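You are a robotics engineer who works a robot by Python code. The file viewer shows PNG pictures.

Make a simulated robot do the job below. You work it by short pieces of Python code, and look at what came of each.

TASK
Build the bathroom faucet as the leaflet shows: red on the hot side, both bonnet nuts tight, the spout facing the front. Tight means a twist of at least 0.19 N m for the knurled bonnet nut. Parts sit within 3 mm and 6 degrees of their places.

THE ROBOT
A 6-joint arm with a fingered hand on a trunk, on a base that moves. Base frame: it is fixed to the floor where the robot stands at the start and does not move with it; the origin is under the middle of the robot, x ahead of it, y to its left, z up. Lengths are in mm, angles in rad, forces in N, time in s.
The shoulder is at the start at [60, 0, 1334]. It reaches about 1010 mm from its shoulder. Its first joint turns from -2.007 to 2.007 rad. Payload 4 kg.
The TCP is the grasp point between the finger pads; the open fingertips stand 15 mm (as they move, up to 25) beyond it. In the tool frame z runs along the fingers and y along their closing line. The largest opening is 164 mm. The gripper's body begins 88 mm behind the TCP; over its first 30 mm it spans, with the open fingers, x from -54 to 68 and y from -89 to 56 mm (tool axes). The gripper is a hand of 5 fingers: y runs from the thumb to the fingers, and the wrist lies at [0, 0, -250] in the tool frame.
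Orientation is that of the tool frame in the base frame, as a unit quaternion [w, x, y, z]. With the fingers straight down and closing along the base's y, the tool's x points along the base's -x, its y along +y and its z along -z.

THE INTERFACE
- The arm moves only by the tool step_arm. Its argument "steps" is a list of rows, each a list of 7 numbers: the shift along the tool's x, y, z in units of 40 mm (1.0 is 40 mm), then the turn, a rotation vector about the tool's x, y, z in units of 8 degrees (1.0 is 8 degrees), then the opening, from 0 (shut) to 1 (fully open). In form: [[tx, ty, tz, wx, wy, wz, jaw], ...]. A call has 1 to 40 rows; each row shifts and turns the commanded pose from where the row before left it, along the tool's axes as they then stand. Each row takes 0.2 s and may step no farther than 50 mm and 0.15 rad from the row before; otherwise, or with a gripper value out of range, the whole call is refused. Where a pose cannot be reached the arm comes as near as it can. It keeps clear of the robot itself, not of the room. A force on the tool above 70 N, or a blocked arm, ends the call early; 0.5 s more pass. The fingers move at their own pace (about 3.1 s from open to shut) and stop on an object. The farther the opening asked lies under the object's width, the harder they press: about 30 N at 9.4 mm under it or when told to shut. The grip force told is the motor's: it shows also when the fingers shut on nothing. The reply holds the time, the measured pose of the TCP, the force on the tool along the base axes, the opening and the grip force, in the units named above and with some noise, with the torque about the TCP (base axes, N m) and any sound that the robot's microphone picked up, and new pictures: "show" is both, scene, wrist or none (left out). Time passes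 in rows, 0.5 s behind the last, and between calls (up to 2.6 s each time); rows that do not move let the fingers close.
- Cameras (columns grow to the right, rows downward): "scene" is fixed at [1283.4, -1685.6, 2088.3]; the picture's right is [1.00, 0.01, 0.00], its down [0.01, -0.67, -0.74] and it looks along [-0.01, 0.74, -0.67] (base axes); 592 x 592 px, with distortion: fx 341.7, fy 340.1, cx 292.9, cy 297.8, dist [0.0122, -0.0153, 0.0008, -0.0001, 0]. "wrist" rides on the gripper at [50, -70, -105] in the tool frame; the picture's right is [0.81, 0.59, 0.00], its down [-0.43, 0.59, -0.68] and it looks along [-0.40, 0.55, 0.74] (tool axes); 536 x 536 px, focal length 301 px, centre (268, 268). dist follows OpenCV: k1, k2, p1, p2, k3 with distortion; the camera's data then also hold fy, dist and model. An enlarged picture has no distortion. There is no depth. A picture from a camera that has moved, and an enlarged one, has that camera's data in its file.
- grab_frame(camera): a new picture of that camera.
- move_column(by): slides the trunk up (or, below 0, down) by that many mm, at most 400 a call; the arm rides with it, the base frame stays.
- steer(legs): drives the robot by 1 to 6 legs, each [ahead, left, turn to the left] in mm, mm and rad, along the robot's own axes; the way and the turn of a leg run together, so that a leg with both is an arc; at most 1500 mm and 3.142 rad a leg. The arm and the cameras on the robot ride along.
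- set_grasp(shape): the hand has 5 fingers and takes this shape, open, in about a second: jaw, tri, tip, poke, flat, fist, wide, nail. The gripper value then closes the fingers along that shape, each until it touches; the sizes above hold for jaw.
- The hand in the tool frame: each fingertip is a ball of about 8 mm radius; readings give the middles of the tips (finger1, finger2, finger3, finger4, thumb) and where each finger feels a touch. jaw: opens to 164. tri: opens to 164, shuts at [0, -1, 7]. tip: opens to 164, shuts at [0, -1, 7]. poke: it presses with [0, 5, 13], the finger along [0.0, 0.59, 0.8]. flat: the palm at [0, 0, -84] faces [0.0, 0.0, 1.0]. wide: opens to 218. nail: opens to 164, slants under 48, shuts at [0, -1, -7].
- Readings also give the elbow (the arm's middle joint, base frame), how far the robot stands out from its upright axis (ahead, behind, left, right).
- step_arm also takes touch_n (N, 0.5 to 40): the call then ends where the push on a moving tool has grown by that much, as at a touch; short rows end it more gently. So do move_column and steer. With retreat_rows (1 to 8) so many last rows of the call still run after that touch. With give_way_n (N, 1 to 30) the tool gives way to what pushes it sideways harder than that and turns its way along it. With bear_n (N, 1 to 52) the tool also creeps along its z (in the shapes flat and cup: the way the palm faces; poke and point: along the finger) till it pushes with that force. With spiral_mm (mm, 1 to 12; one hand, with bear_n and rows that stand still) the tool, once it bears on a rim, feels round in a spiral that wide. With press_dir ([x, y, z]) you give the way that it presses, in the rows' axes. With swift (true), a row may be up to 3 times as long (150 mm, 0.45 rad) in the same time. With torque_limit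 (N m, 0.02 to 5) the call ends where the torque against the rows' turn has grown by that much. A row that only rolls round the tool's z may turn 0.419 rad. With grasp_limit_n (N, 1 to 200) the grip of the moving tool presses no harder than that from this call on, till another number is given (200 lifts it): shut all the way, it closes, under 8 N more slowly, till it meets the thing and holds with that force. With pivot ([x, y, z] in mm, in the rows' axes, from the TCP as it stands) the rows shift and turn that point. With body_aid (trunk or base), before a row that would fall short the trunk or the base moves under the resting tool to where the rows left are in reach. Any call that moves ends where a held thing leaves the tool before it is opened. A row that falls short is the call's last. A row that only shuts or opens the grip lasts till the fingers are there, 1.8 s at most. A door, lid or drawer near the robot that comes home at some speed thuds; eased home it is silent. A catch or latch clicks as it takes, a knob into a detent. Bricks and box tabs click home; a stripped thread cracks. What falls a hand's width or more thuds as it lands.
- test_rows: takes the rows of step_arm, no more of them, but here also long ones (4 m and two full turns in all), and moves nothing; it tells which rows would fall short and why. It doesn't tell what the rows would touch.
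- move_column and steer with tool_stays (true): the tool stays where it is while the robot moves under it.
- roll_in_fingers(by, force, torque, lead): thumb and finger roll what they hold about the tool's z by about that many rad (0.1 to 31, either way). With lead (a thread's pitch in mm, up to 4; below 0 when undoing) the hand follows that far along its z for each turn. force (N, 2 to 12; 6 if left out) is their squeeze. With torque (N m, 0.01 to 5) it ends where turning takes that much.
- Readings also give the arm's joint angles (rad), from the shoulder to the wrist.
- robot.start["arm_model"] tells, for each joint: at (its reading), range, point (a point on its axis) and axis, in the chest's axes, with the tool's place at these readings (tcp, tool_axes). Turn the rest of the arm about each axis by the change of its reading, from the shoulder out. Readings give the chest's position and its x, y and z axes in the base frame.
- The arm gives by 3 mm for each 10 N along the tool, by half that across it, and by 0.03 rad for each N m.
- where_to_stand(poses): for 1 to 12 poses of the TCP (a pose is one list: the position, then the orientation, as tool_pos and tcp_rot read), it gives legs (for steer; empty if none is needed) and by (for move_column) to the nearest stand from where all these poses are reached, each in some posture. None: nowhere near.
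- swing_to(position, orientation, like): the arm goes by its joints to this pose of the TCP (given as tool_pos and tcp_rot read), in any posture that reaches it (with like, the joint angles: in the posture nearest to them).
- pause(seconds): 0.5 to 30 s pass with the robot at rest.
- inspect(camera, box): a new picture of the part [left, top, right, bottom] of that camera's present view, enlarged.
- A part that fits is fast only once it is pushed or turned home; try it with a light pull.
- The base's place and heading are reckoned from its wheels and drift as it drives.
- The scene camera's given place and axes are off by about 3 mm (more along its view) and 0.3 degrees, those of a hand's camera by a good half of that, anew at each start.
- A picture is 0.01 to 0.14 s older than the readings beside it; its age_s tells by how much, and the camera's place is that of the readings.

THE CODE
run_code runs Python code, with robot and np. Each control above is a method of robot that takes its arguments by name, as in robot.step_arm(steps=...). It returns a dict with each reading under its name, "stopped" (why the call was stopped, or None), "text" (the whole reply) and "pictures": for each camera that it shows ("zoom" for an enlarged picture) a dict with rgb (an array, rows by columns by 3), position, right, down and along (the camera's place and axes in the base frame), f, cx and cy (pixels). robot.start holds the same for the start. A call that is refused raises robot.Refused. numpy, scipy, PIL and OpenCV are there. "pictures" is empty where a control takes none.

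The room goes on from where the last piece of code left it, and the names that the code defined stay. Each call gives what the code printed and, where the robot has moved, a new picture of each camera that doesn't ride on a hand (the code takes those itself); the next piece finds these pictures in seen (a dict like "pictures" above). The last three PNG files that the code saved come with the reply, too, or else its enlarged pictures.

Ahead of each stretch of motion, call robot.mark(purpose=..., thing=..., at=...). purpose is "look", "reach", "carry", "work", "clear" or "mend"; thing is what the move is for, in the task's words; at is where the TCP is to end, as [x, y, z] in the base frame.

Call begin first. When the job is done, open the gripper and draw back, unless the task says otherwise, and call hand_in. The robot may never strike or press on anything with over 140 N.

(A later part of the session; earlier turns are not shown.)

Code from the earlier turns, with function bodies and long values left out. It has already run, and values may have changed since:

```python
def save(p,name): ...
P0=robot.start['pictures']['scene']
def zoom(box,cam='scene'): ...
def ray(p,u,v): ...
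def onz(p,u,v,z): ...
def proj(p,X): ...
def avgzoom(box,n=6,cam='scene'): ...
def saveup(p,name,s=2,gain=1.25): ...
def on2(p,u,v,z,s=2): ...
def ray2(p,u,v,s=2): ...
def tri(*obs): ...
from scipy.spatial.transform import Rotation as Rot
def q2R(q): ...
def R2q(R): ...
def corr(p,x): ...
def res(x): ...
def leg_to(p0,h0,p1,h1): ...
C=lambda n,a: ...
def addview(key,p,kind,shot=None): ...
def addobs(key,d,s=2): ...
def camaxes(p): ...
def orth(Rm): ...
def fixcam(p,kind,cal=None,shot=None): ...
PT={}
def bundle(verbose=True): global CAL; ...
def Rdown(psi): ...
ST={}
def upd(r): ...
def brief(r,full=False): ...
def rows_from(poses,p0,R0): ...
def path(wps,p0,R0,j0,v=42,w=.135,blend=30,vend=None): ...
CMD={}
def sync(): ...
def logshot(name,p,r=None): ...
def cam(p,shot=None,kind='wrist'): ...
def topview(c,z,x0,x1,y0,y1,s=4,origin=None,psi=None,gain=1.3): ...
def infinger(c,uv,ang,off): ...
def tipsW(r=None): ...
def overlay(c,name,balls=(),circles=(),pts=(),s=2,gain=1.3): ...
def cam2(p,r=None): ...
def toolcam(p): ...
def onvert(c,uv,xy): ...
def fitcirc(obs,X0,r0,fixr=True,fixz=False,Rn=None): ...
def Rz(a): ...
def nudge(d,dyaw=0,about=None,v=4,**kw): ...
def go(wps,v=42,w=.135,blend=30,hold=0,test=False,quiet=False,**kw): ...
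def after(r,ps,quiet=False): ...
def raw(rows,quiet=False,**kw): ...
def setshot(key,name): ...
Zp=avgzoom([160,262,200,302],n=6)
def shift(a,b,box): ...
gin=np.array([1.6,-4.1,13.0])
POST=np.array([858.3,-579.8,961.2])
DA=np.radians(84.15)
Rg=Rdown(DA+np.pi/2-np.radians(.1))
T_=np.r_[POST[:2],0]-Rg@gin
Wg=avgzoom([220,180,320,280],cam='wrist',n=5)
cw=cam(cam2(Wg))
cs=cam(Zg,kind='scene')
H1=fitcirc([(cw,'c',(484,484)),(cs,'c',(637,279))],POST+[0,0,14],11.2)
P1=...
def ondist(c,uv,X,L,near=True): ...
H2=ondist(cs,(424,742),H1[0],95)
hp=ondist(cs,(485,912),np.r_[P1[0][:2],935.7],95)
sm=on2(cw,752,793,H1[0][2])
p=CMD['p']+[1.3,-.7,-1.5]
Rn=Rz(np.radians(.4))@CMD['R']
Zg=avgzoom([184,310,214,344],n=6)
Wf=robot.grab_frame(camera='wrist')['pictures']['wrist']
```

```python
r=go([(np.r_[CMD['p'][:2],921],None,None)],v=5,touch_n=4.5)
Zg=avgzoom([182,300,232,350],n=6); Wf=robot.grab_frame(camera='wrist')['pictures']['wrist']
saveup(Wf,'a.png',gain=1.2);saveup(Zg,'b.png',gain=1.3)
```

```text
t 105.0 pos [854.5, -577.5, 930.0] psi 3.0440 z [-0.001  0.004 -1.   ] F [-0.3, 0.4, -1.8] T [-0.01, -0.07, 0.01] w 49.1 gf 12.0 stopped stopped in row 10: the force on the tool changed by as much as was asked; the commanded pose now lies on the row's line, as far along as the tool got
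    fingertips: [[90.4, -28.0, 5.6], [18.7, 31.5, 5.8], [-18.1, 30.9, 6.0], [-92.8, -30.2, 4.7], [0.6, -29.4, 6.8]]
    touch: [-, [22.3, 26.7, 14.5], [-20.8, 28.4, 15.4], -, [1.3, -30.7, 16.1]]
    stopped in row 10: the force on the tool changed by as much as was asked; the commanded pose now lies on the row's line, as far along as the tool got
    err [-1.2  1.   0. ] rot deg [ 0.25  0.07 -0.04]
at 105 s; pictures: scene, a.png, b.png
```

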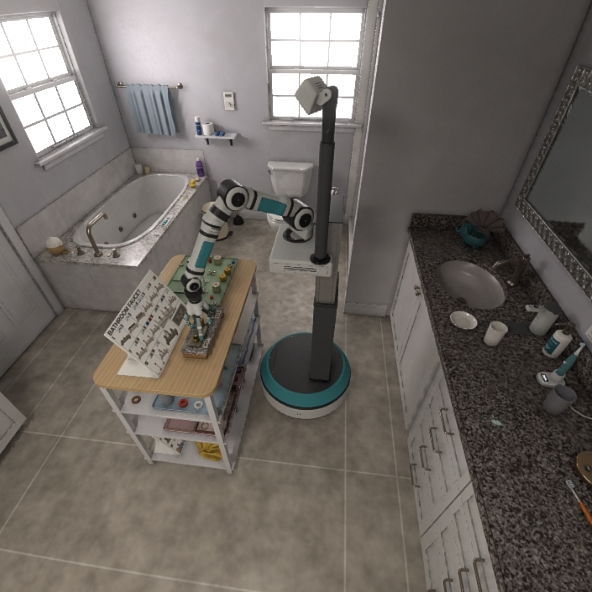

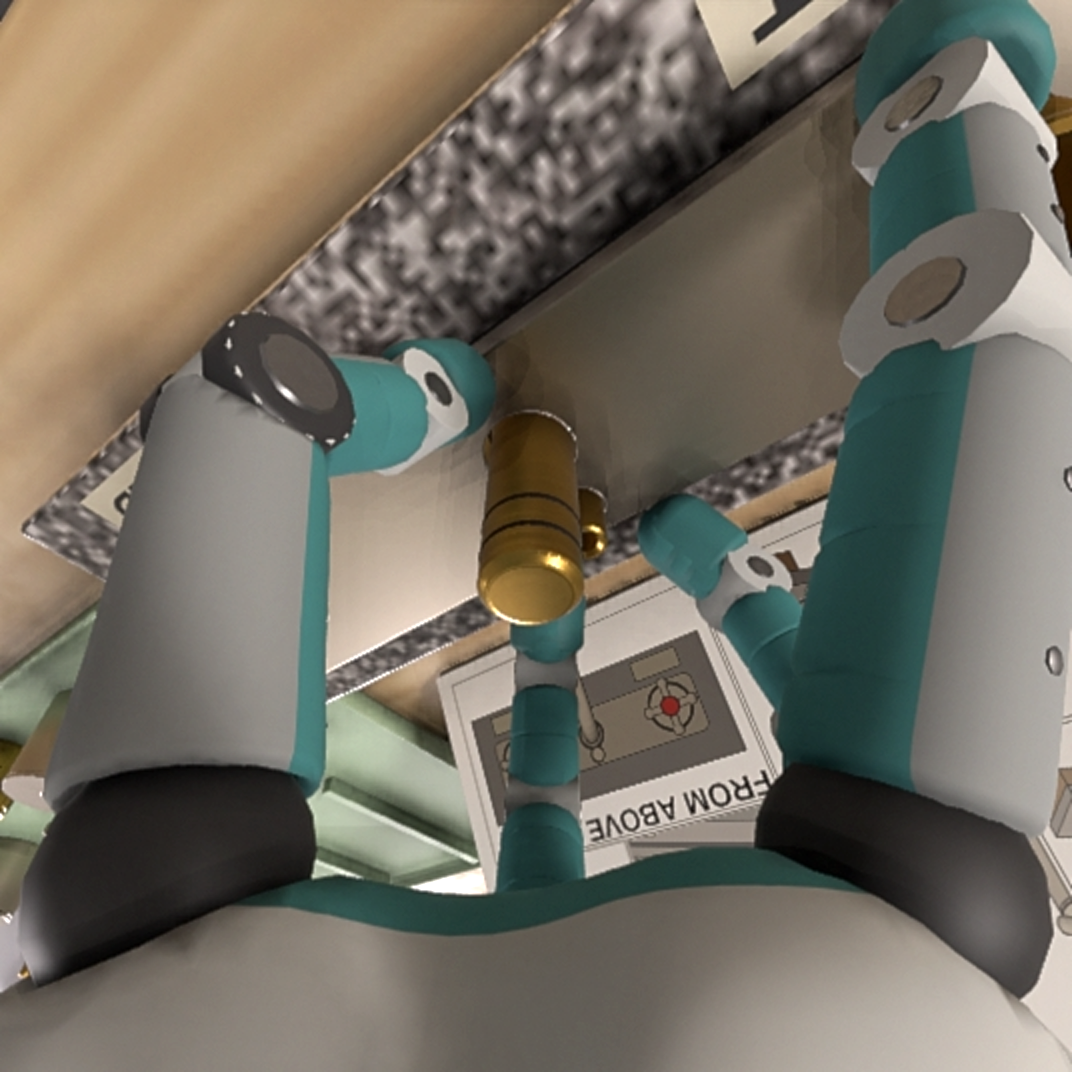

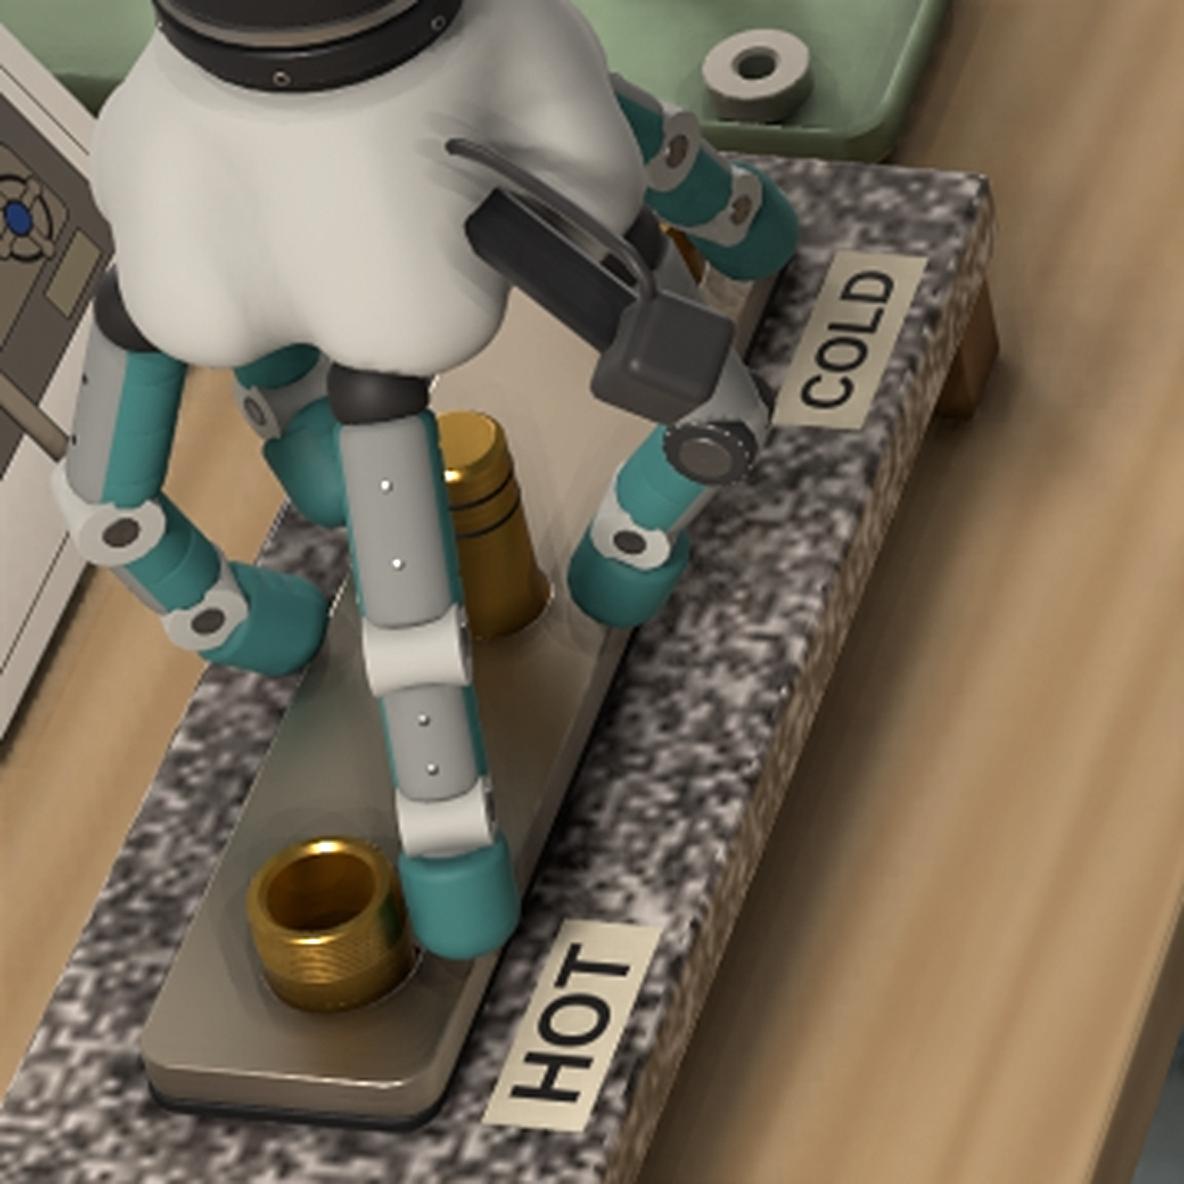

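```python
r=go([(CMD['p']+[0,0,-3.5],None,None)],v=2,touch_n=6)
robot.mark(purpose='clear',thing='plate',at=[855,-560,1005])
r=raw([(None,None,66)],quiet=True)
r=go([(CMD['p']+[0,0,62],None,None),([853,-540,1010],None,45)],v=35,hold=1)
Zg=avgzoom([180,296,240,356],n=6); saveup(Zg,'b.png')
Wd1=avgzoom([130,20,430,320],cam='wrist',n=4); saveup(Wd1,'a.png',gain=1.); logshot('s23',Wd1)
Zt2=avgzoom([185,245,245,305],n=8); saveup(Zt2,'c.png')
```

```text
t 106.3 pos [854.3, -577.6, 930.0] psi 3.0440 z [-0.001  0.004 -1.   ] F [-0.2, -0.2, -2.1] T [0.01, -0.04, -0.01] w 49.1 gf 11.5 stopped stopped in row 4: the force on the tool changed by as much as was asked; the commanded pose now lies on the row's line, as far along as the tool got
    fingertips: [[90.4, -28.0, 5.6], [18.7, 31.5, 5.8], [-18.1, 30.9, 6.0], [-92.8, -30.2, 4.7], [0.6, -29.4, 6.8]]
    touch: [-, [21.8, 26.9, 15.1], [-22.0, 28.2, 15.1], -, [0.7, -30.3, 16.2]]
    stopped in row 4: the force on the tool changed by as much as was asked; the commanded pose now lies on the row's line, as far along as the tool got
    err [-1.4  0.9  0. ] rot deg [ 0.25  0.07 -0.04]
t 108.9 pos [852.9, -539.9, 1011.1] psi 3.0440 z [-0.001  0.004 -1.   ] F [0.0, -0.4, 1.0] T [0.0, -0.03, -0.02] w 48.0 gf 0.1 stopped None
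    fingertips: [[109.8, -35.1, -7.6], [19.2, 26.1, 5.5], [-17.1, 23.9, 6.2], [-112.4, -36.0, -10.0], [0.0, -32.0, 6.0]]
    err [-0.1  0.1  1.1] rot deg [ 0.25  0.07 -0.04]
s23 cam in tool [  48.5  -67.8 -104.2] axes [-179.97   42.54 -143.86]
at 109 s; pictures: scene, b.png, a.png, c.png
```

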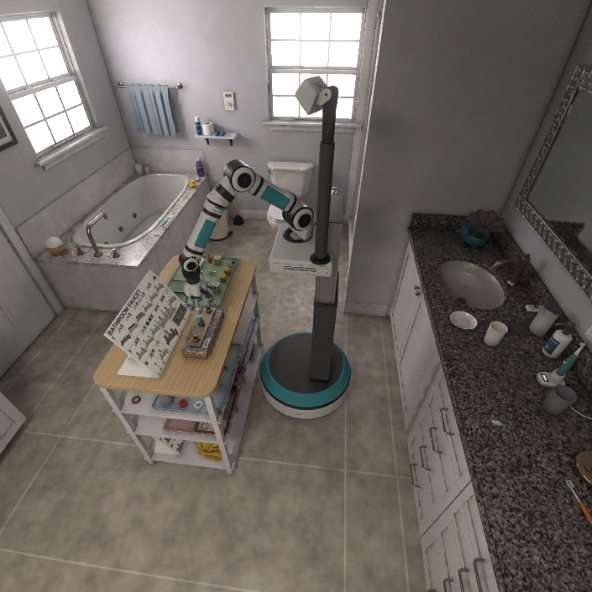

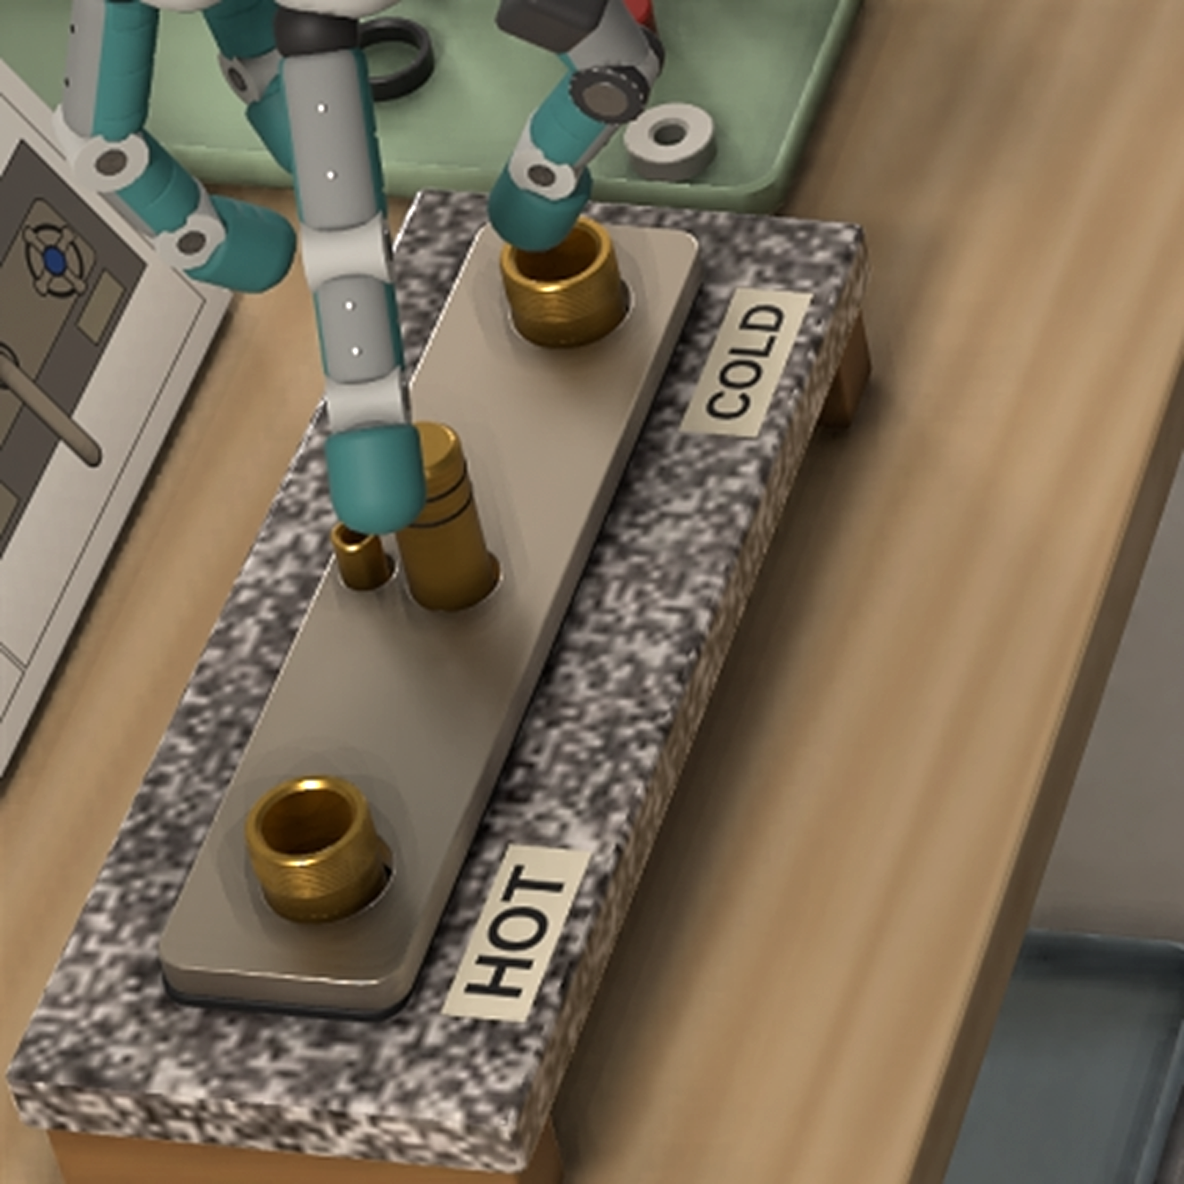

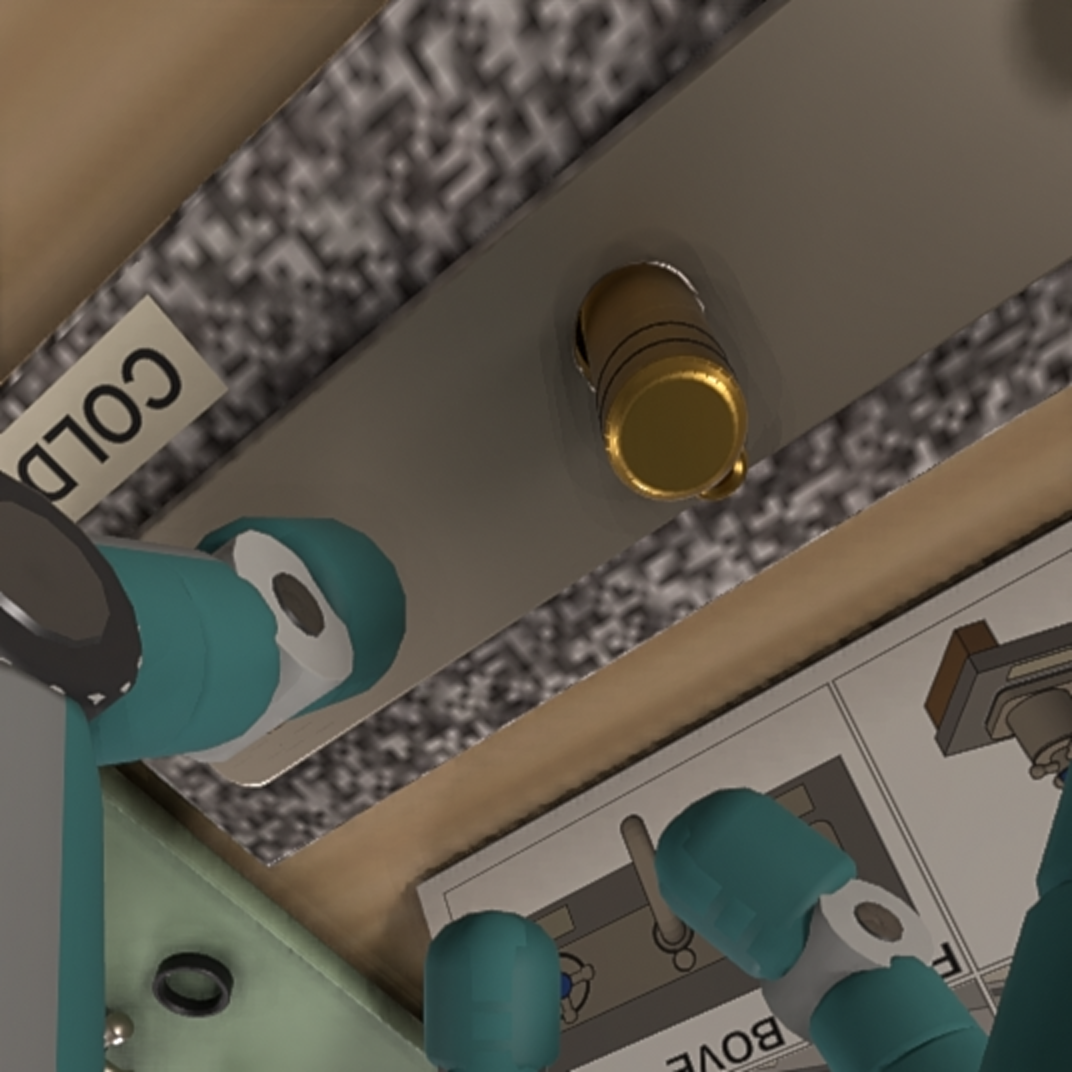

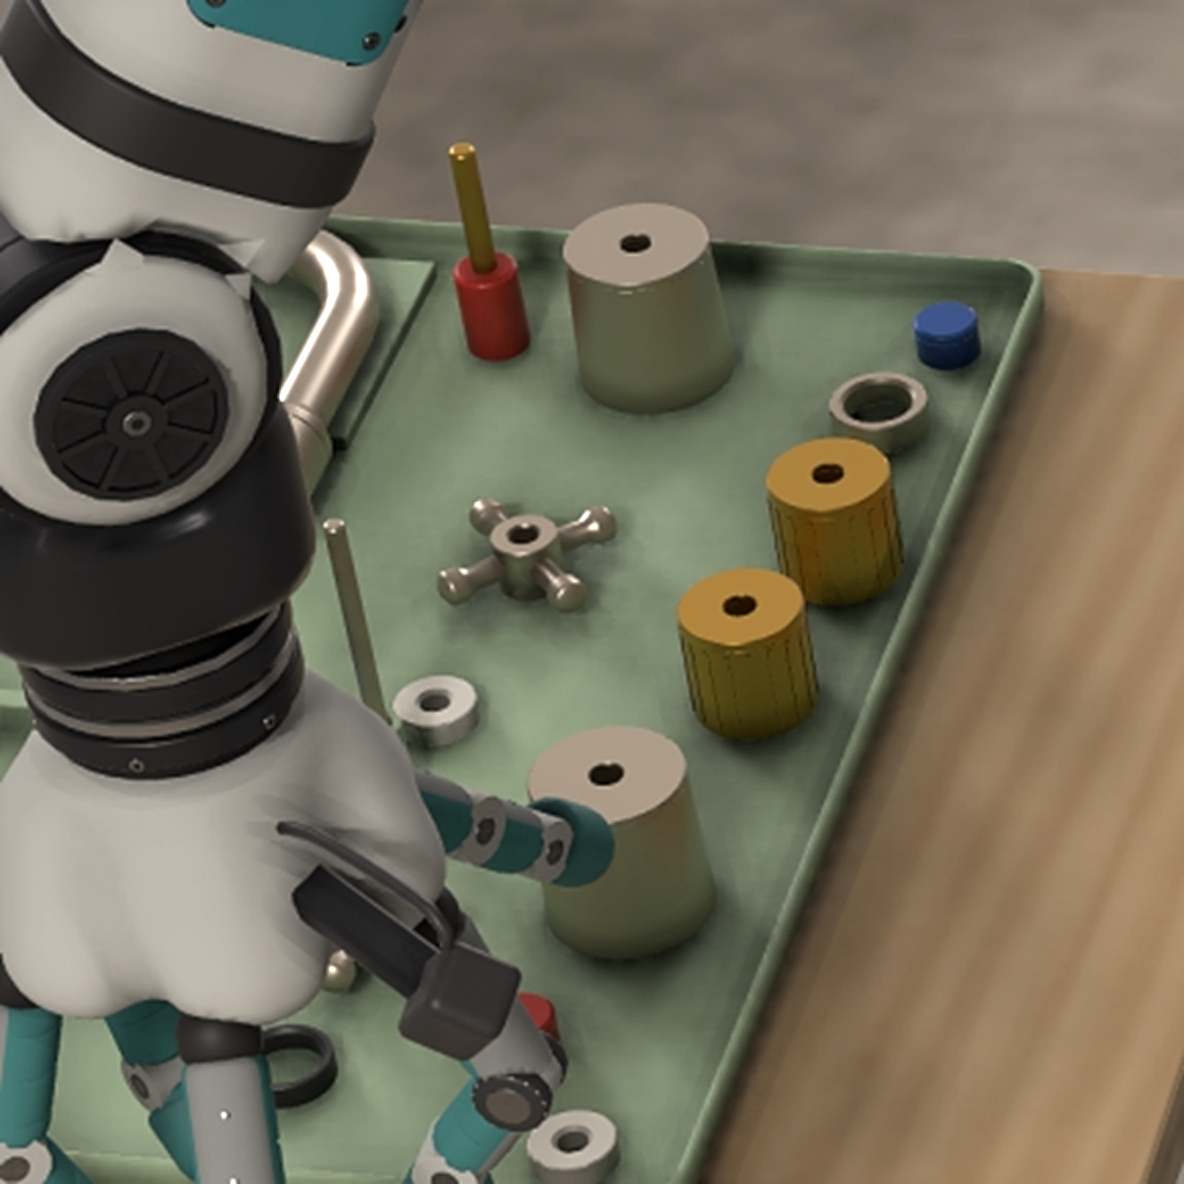

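```python
def px(c,X): return proj(c,X)
def wz(X,size=80,n=4,name='a.png',gain=1.15):
    """wrist zoom round a base-frame point"""
    full=dict(f=301.3,cx=268.,cy=268.); u,v=proj(cam(cam2(full)),X); h=size/2
    u=float(np.clip(u,h,535-h));v=float(np.clip(v,h,535-h))
    p=avgzoom([u-h,v-h,u+h,v+h],cam='wrist',n=n)
    if name: saveup(p,name,1,gain)
    return cam(cam2(p))
def sz(X,size=26,n=8,name='b.png',gain=1.25):
    c=cam({k:v for k,v in P0.items()},kind='scene'); u,v=proj(c,X); h=size/2
    p=avgzoom([float(u-h),float(v-h),float(u+h),float(v+h)],n=n)
    if name: saveup(p,name,1,gain)
    return cam(p,kind='scene')
def fit(obs,X0,r0,**k):
    o2=[(c,kind,((np.array(uv,float)+.5)*2-.5)) for c,kind,uv in obs]; X,r_,e=fitcirc(o2,np.array(X0,float),r0,**k); return X,r_,e
def intool(X): return ST['R'].T@(np.array(X)-ST['p'])
def on1(c,u,v,z): return onz(c,u,v,z)
D2R=np.radians
B=on2(cam(Zp,kind='scene'),1083,428,927.8); print(B)
robot.mark(purpose='reach',thing='blue cartridge',at=[float(B[0]),float(B[1]),925])
r=go([([815,-330,1010],None,None),([B[0],B[1],1000],Rdown(D2R(140)),30),([B[0],B[1],968],None,30)],blend=40,hold=1)
cw=wz(B+[0,0,-20],130); cs=sz(B+[0,0,-15],30)
```

```text
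[ 748.894 -218.823  927.8  ]
t 112.0 pos [747.9, -217.3, 970.1] psi 2.4418 z [-0.003  0.005 -1.   ] F [-0.9, 0.7, 0.4] T [-0.04, 0.01, 0.01] w 30.4 gf 0.1 stopped None
    fingertips: [[110.6, -36.2, -9.0], [14.5, 19.0, 5.6], [-13.5, 17.8, 5.9], [-110.4, -35.7, -9.3], [-0.4, -22.9, 6.0]]
    err [-1.   1.5  2.1] rot deg [ 0.31  0.15 -0.1 ]
at 112 s; pictures: scene, a.png, b.png
```

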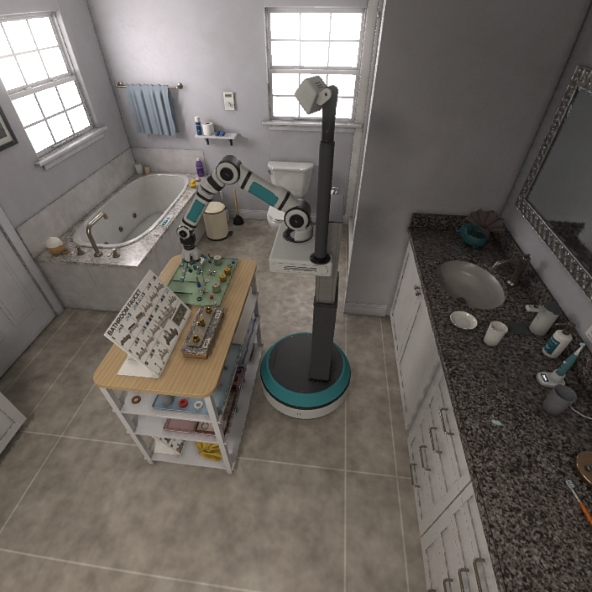

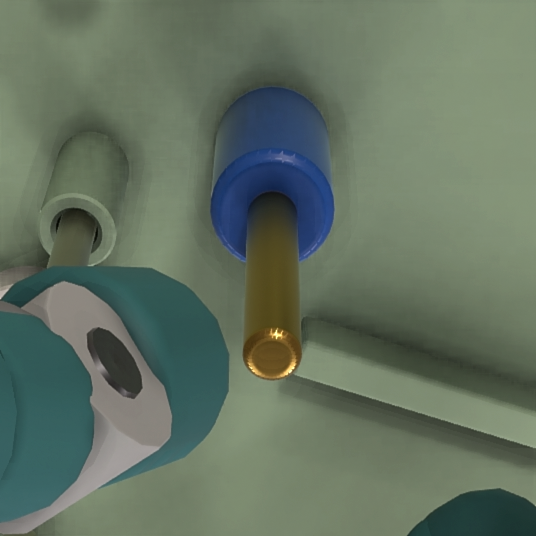

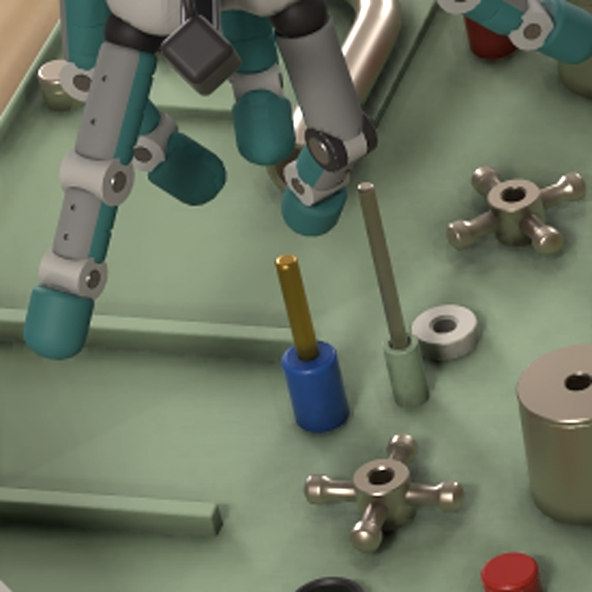

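```python
X,_,e=fit([(cw,'c',(272,357)),(cs,'c',(287,260))],B,3); print(X,e,intool(X))
Xb,rb,e=fit([(cw,'e',[(211,205),(333,205),(272,150),(240,255),(305,255)]),(cs,'c',(310,355))],B-[0,0,44],10,fixr=False); print(Xb,rb,e)
Xf,rb,e=fit([(cw,'e',[(216,140),(329,140),(272,87),(235,100),(310,100)]),(cs,'e',[(292,415),(320,431),(348,410)])],B-[0,0,72],10,fixr=False); print(Xf,rb,e)
print('stem dia',58/cw['f']*((X-cw['position'])@cw['along']))
off=ST['p']-CMD['p']
T_=np.r_[X[:2],926]-off*[.7,.7,.5]
r=go([(np.r_[T_[:2],955],None,None),(T_,None,None)],v=14,blend=5,touch_n=4)
r=raw([(None,None,0)]*5,grasp_limit_n=8)
cw=wz(ST['p']-[0,0,25],200); cs=sz(ST['p']-[0,0,10],40)
```

```text
[ 747.442 -215.194  925.923] 0.63 [-1.204  1.466 44.189]
[ 747.852 -216.695  883.135] 9.64 1.21
[ 747.53  -216.102  855.684] 10.05 1.4
stem dia 7.884616438516389
t 114.1 pos [748.8, -215.8, 926.7] psi 2.4418 z [-0.001  0.006 -1.   ] F [0.4, 0.3, 0.2] T [0.0, -0.03, -0.02] w 30.4 gf 0.1 stopped None
    fingertips: [[112.6, -36.8, -11.2], [14.5, 19.0, 5.6], [-13.5, 17.8, 5.9], [-110.4, -35.7, -9.3], [-0.4, -22.9, 6.0]]
    err [0.7 0.5 1.8] rot deg [ 0.36  0.04 -0.1 ]
t 116.7 pos [748.7, -215.6, 926.6] psi 2.4418 z [-0.003  0.005 -1.   ] F [-0.3, 0.0, 0.5] T [0.0, -0.02, 0.02] w 3.0 gf 5.6 stopped None
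    mean force: [-0.11, 0.05, 0.31]
    fingertips: [[93.4, -30.2, 2.8], [5.6, 8.2, 6.3], [-4.6, 6.8, 7.4], [-100.7, -32.8, -0.8], [0.2, -10.2, 6.8]]
    touch: [-, [3.9, 2.5, 7.0], [-1.6, 1.8, 7.2], -, [1.7, -3.5, 6.9]]
    err [0.6 0.7 1.6] rot deg [ 0.31  0.15 -0.1 ]
at 117 s; pictures: scene, a.png, b.png
```

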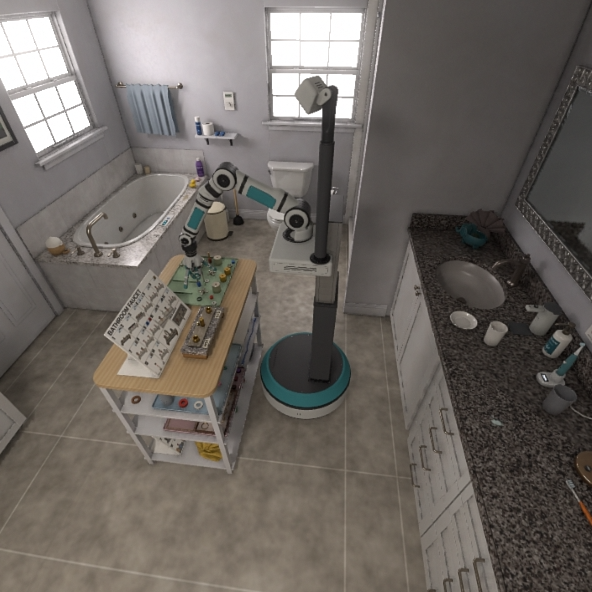

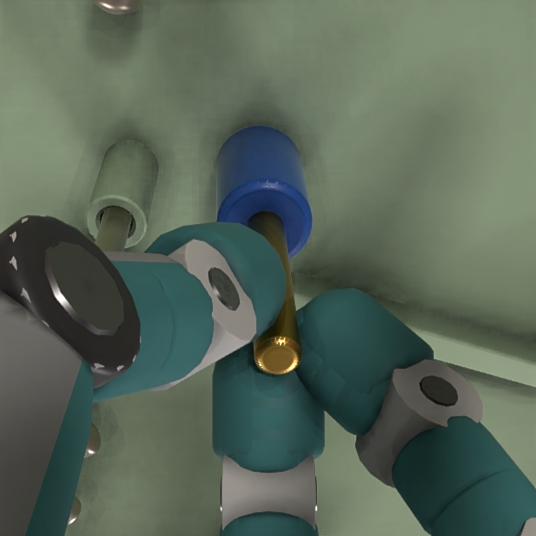

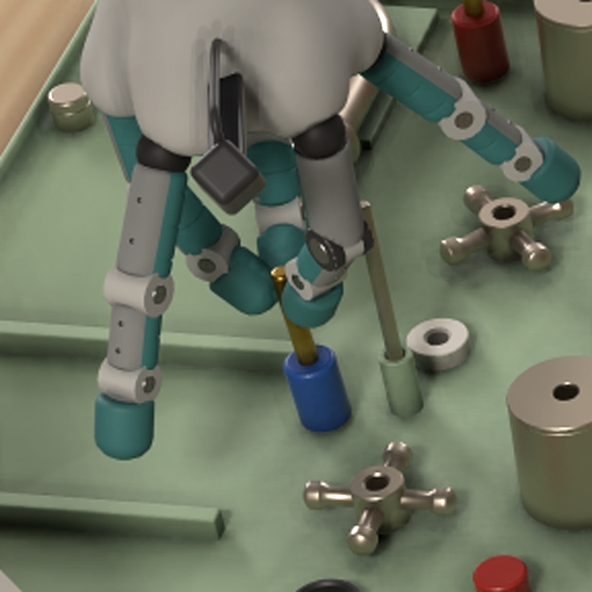

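```python
COLD=np.array([867.9,-485.2,936.]); HOT=np.array([848.6,-674.3,936.])
robot.mark(purpose='carry',thing='blue cartridge',at=[868,-485,975])
r=go([(CMD['p']+[0,0,14],None,None)],v=7,quiet=True)
r=go([(CMD['p']+[-3,-3,75],None,None),([830,-400,1030],Rdown(D2R(195)),None),([COLD[0],COLD[1],1030],Rdown(D2R(215)),None),([COLD[0],COLD[1],1018],None,None)],v=32,blend=35,hold=2)
cw=wz(ST['p']-[0,0,50],150); cs=sz(ST['p']-[0,0,50],30)
```

```text
t 121.6 pos [867.9, -484.0, 1018.9] psi 3.7493 z [ 0.002  0.004 -1.   ] F [0.2, 0.7, -1.3] T [0.02, 0.0, 0.01] w 3.8 gf 5.8 stopped None
    mean force: [0.21, -0.29, -0.7]
    fingertips: [[91.1, -28.8, 4.0], [8.1, 8.1, 6.7], [-4.7, 7.9, 6.4], [-100.8, -31.3, -0.5], [0.4, -10.2, 5.9]]
    touch: [-, [2.7, 2.5, 7.1], [-1.1, 1.7, 5.7], -, [0.4, -4.2, 5.9]]
    err [0.  1.2 0.9] rot deg [ 0.2  -0.11 -0.18]
at 122 s; pictures: scene, a.png, b.png
```

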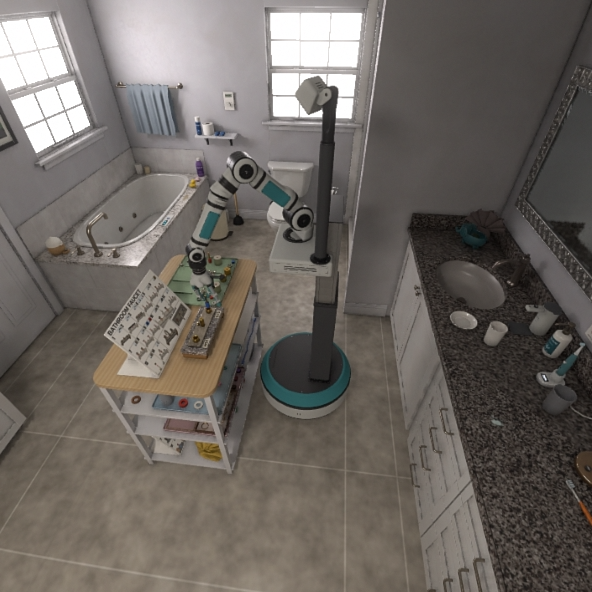

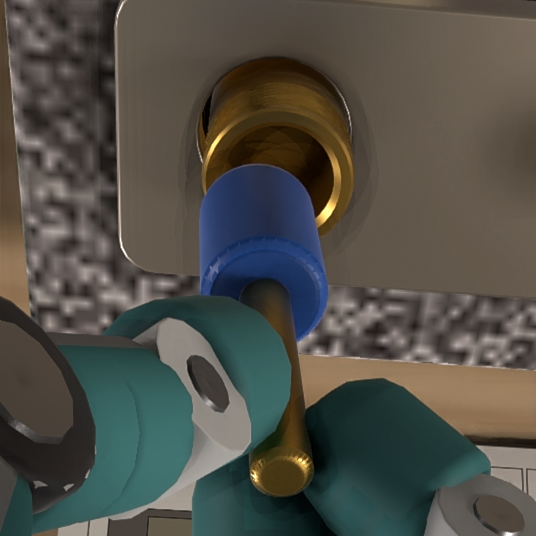

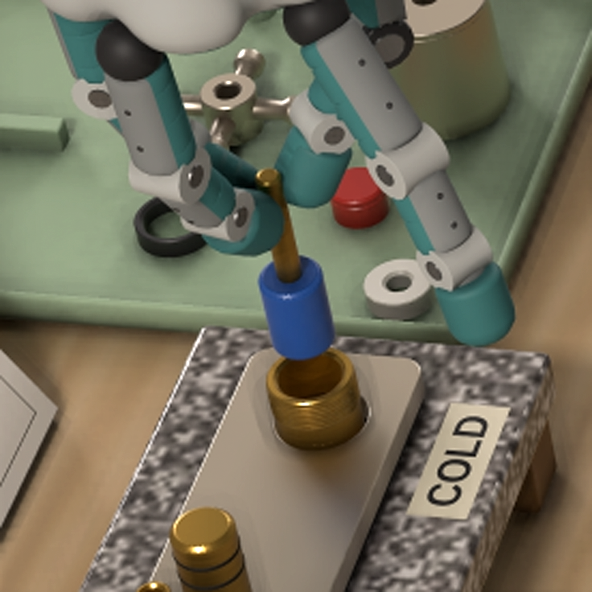

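```python
Xt,_,e=fit([(cw,'c',(281,475)),(cs,'c',(266,176))],ST['p'],3); print('top',Xt,e,intool(Xt))
Xb,_,e=fit([(cw,'e',[(201,215),(215,183),(257,165),(295,178),(314,215)]),(cs,'e',[(272,345),(285,356),(303,360),(322,353),(333,335)])],ST['p']-[0,0,70],10); print('bottom',Xb,e,intool(Xb))
Xp,rp,e=fit([(cw,'e',[(203,175),(278,107),(354,175),(335,222),(225,128)]),(cs,'e',[(268,382),(358,370),(335,349),(305,409),(280,402)])],COLD,13.6,fixr=False); print('post',Xp,rp,e)
ax=(Xt-Xb)/np.linalg.norm(Xt-Xb); print(ax,np.degrees(np.arccos(ax[2])),np.linalg.norm(Xt-Xb))
```

```text
top [ 867.881 -485.924 1020.693] 0.14 [ 1.566  1.108 -1.8  ]
bottom [ 866.19  -482.076  948.934] 1.27 [-2.426  0.554 69.969]
post [ 867.246 -485.756  935.305] 13.67 2.52
[ 0.024 -0.054  0.998] 3.3523833479974594 71.88217028060774
at 122 s; pictures: none, as the robot has not moved
```

```python
def rot_to(a,b=(0,0,1.)):
    a=np.array(a)/np.linalg.norm(a); b=np.array(b,float); v=np.cross(a,b); s=np.linalg.norm(v)
    return np.eye(3) if s<1e-9 else Rot.from_rotvec(v/s*np.arctan2(s,a@b)).as_matrix()
def aligned(Xb,ax,target):
    Rc=rot_to(ax); pn=np.array(target)+Rc@(ST['p']-Xb); return CMD['p']+(pn-ST['p']),Rc@CMD['R']
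p,Rn=aligned(Xb,ax,[867.3,-485.6,939]); 
r=go([(p+[0,0,3],Rn,None),(p,None,None)],v=6,hold=1)
cw=wz(ST['p']-[0,0,65],90); cs=sz(ST['p']-[0,0,65],20)
```

```text
t 122.7 pos [866.1, -484.4, 1008.9] psi 3.7492 z [ 0.026 -0.045 -0.999] F [0.3, 1.1, -0.6] T [0.0, 0.01, 0.03] w 4.0 gf 5.9 stopped None
    fingertips: [[91.1, -28.8, 4.0], [8.1, 8.1, 6.7], [-5.4, 6.9, 6.2], [-100.8, -31.3, -0.5], [0.4, -10.2, 5.9]]
    touch: [-, [3.8, 2.6, 7.0], [-1.9, 1.8, 7.3], -, [1.5, -4.4, 6.7]]
    err [-1.3  0.6  0.8] rot deg [ 0.48 -0.15 -0.17]
at 123 s; pictures: scene, a.png, b.png
```

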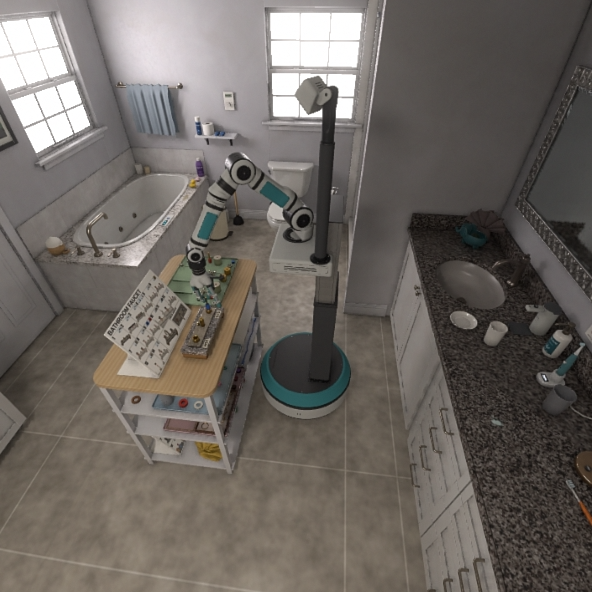

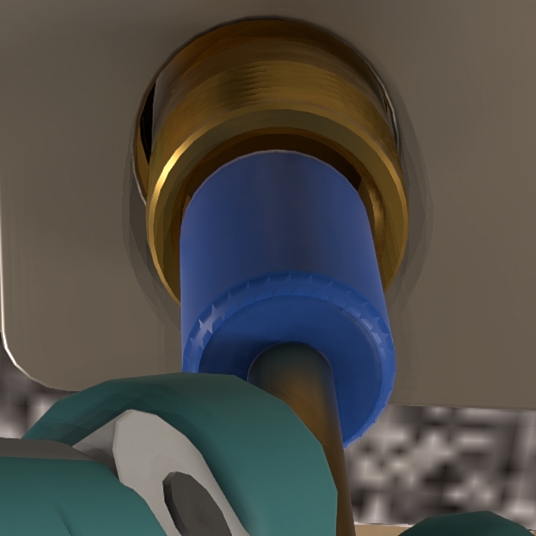

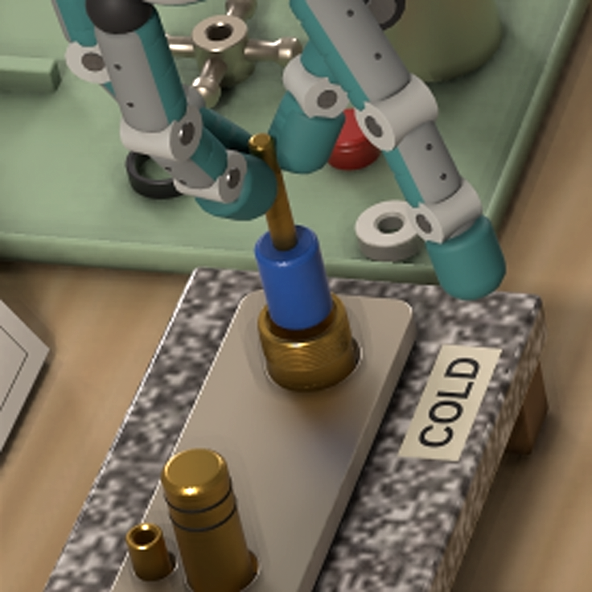

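```python
r=go([(CMD['p']+[0.3,0,-38],None,None)],v=4,touch_n=4)
cw=wz(ST['p']-[0,0,45],130); cs=sz(ST['p']-[0,0,45],26)
```

```text
t 124.9 pos [868.7, -484.0, 989.6] psi 3.7491 z [ 0.023 -0.046 -0.999] F [-0.5, 0.9, 2.4] T [0.0, 0.0, 0.02] w 3.6 gf 7.1 stopped stopped in row 8: the force on the tool changed by as much as was asked; the commanded pose now lies on the row's line, as far along as the tool got
    fingertips: [[90.5, -29.2, 5.0], [8.1, 8.1, 6.7], [-6.0, 7.0, 6.3], [-100.5, -31.7, 0.3], [-0.1, -9.3, 5.6]]
    touch: [-, [3.2, 3.7, 6.8], [-1.2, 3.1, 6.9], -, [0.7, -3.0, 6.0]]
    stopped in row 8: the force on the tool changed by as much as was asked; the commanded pose now lies on the row's line, as far along as the tool got
    err [1.2 1.  0. ] rot deg [ 0.43  0.   -0.18]
at 125 s; pictures: scene, a.png, b.png
```

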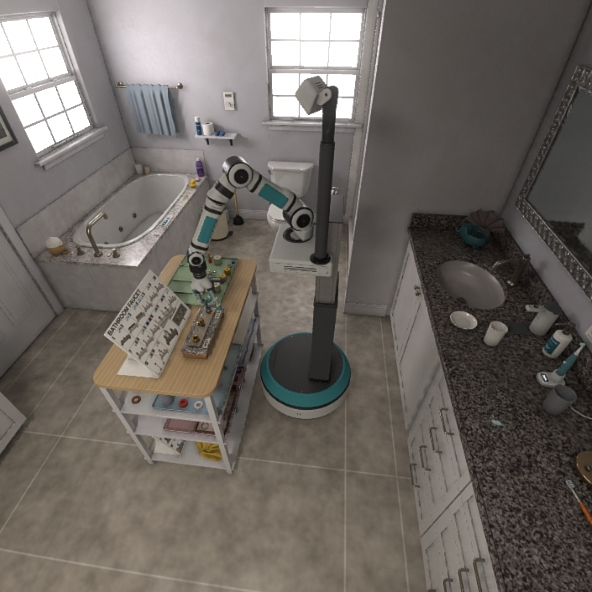

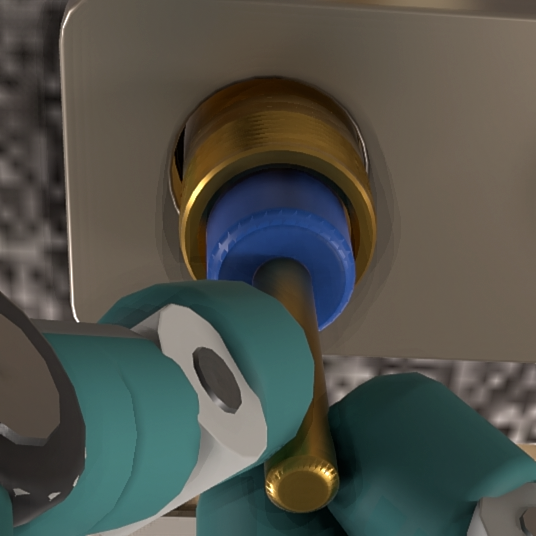

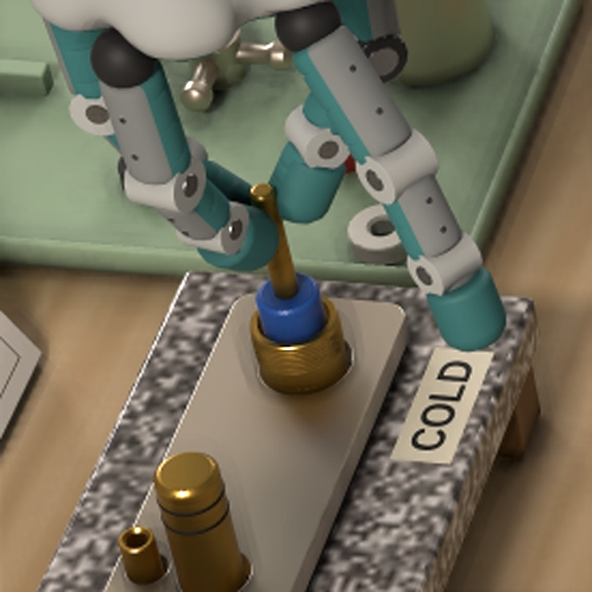

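```python
robot.mark(purpose='work',thing='blue cartridge (press home)',at=[868,-485,987])
cs0=cs
r=raw([(None,None,0)]*2+[([0,0,-1.5],None,0)]*4+[(None,None,0)]*2,grasp_limit_n=14,touch_n=12)
cw=wz(ST['p']-[0,0,45],130); cs=sz(np.array([868.7,-484.0,989.6-45]),26)
```

```text
t 126.9 pos [866.1, -484.9, 988.5] psi 3.7491 z [ 0.023 -0.046 -0.999] F [0.1, 0.6, 3.2] T [0.0, 0.02, -0.01] w 3.2 gf 13.9 stopped stopped in row 8: the force on the tool changed by as much as was asked; the commanded pose now lies on the row's line, as far along as the tool got
    mean force: [0.79, 0.29, 12.95]
    fingertips: [[88.7, -28.7, 5.0], [8.1, 8.1, 6.7], [-5.2, 5.2, 6.2], [-89.9, -28.7, 4.6], [-0.1, -9.3, 5.6]]
    touch: [-, [4.2, 2.5, 6.9], [-0.5, 3.0, 6.0], -, [0.6, -4.1, 6.2]]
    stopped in row 8: the force on the tool changed by as much as was asked; the commanded pose now lies on the row's line, as far along as the tool got
    err [-1.4  0.1  0. ] rot deg [ 0.43  0.   -0.18]
at 127 s; pictures: scene, a.png, b.png
```

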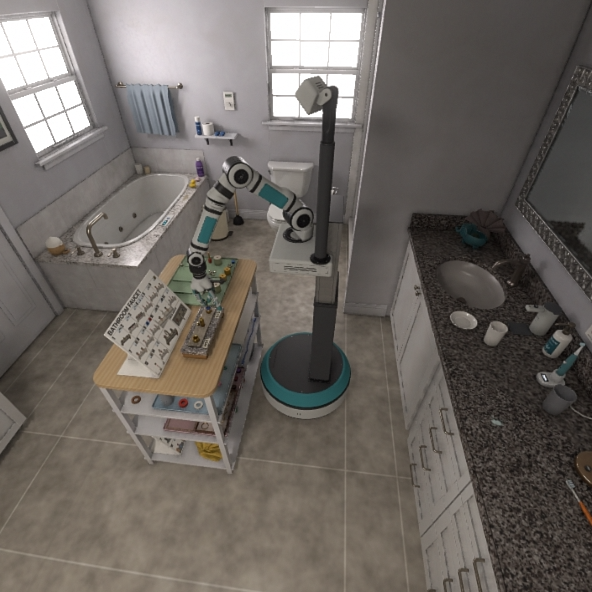

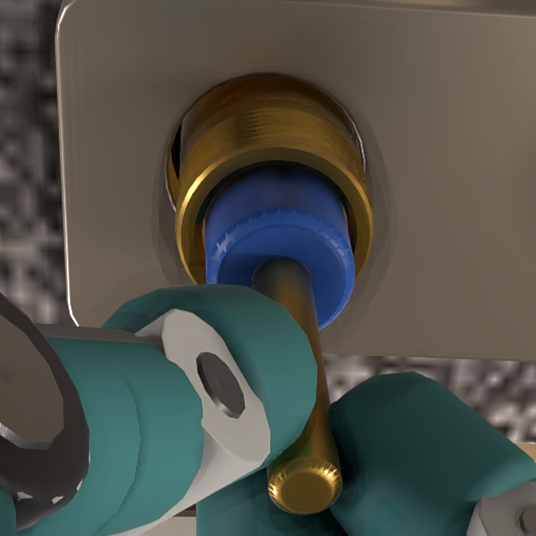

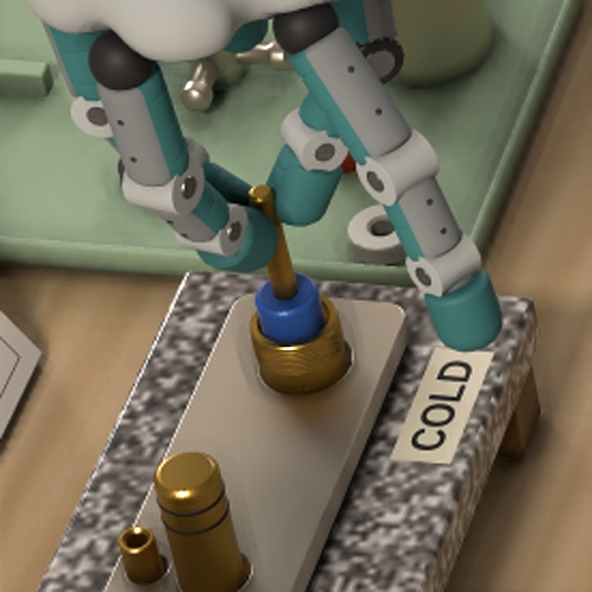

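```python
robot.mark(purpose='clear',thing='blue cartridge',at=[866,-480,1030])
r=raw([(None,None,30)],quiet=True)
RC=PT['redtop'].copy()
robot.mark(purpose='reach',thing='red cartridge',at=[float(RC[0]),float(RC[1]),926])
r=go([(CMD['p']+[0,0,42],None,None),([800,-150,1020],Rdown(D2R(180)),None),([RC[0],RC[1],990],Rdown(D2R(168)),None),([RC[0],RC[1],958],None,None)],blend=35,hold=1)
cw=wz(RC+[0,0,-20],130); cs=sz(RC+[0,0,-15],27)
Zg=sz(np.array([858,-580,950.]),50,name='c.png')
```

```text
t 133.1 pos [767.4, 17.3, 960.2] psi 2.9306 z [ 0.002  0.007 -1.   ] F [0.1, 0.5, 0.8] T [0.0, -0.02, 0.03] w 30.0 gf 0.1 stopped None
    fingertips: [[112.2, -35.8, -8.8], [13.9, 18.6, 6.0], [-14.8, 19.2, 7.2], [-111.4, -36.1, -10.2], [-0.3, -22.9, 5.7]]
    err [1.4 0.9 2.2] rot deg [ 0.39 -0.12 -0.09]
at 133 s; pictures: scene, a.png, b.png, c.png
```

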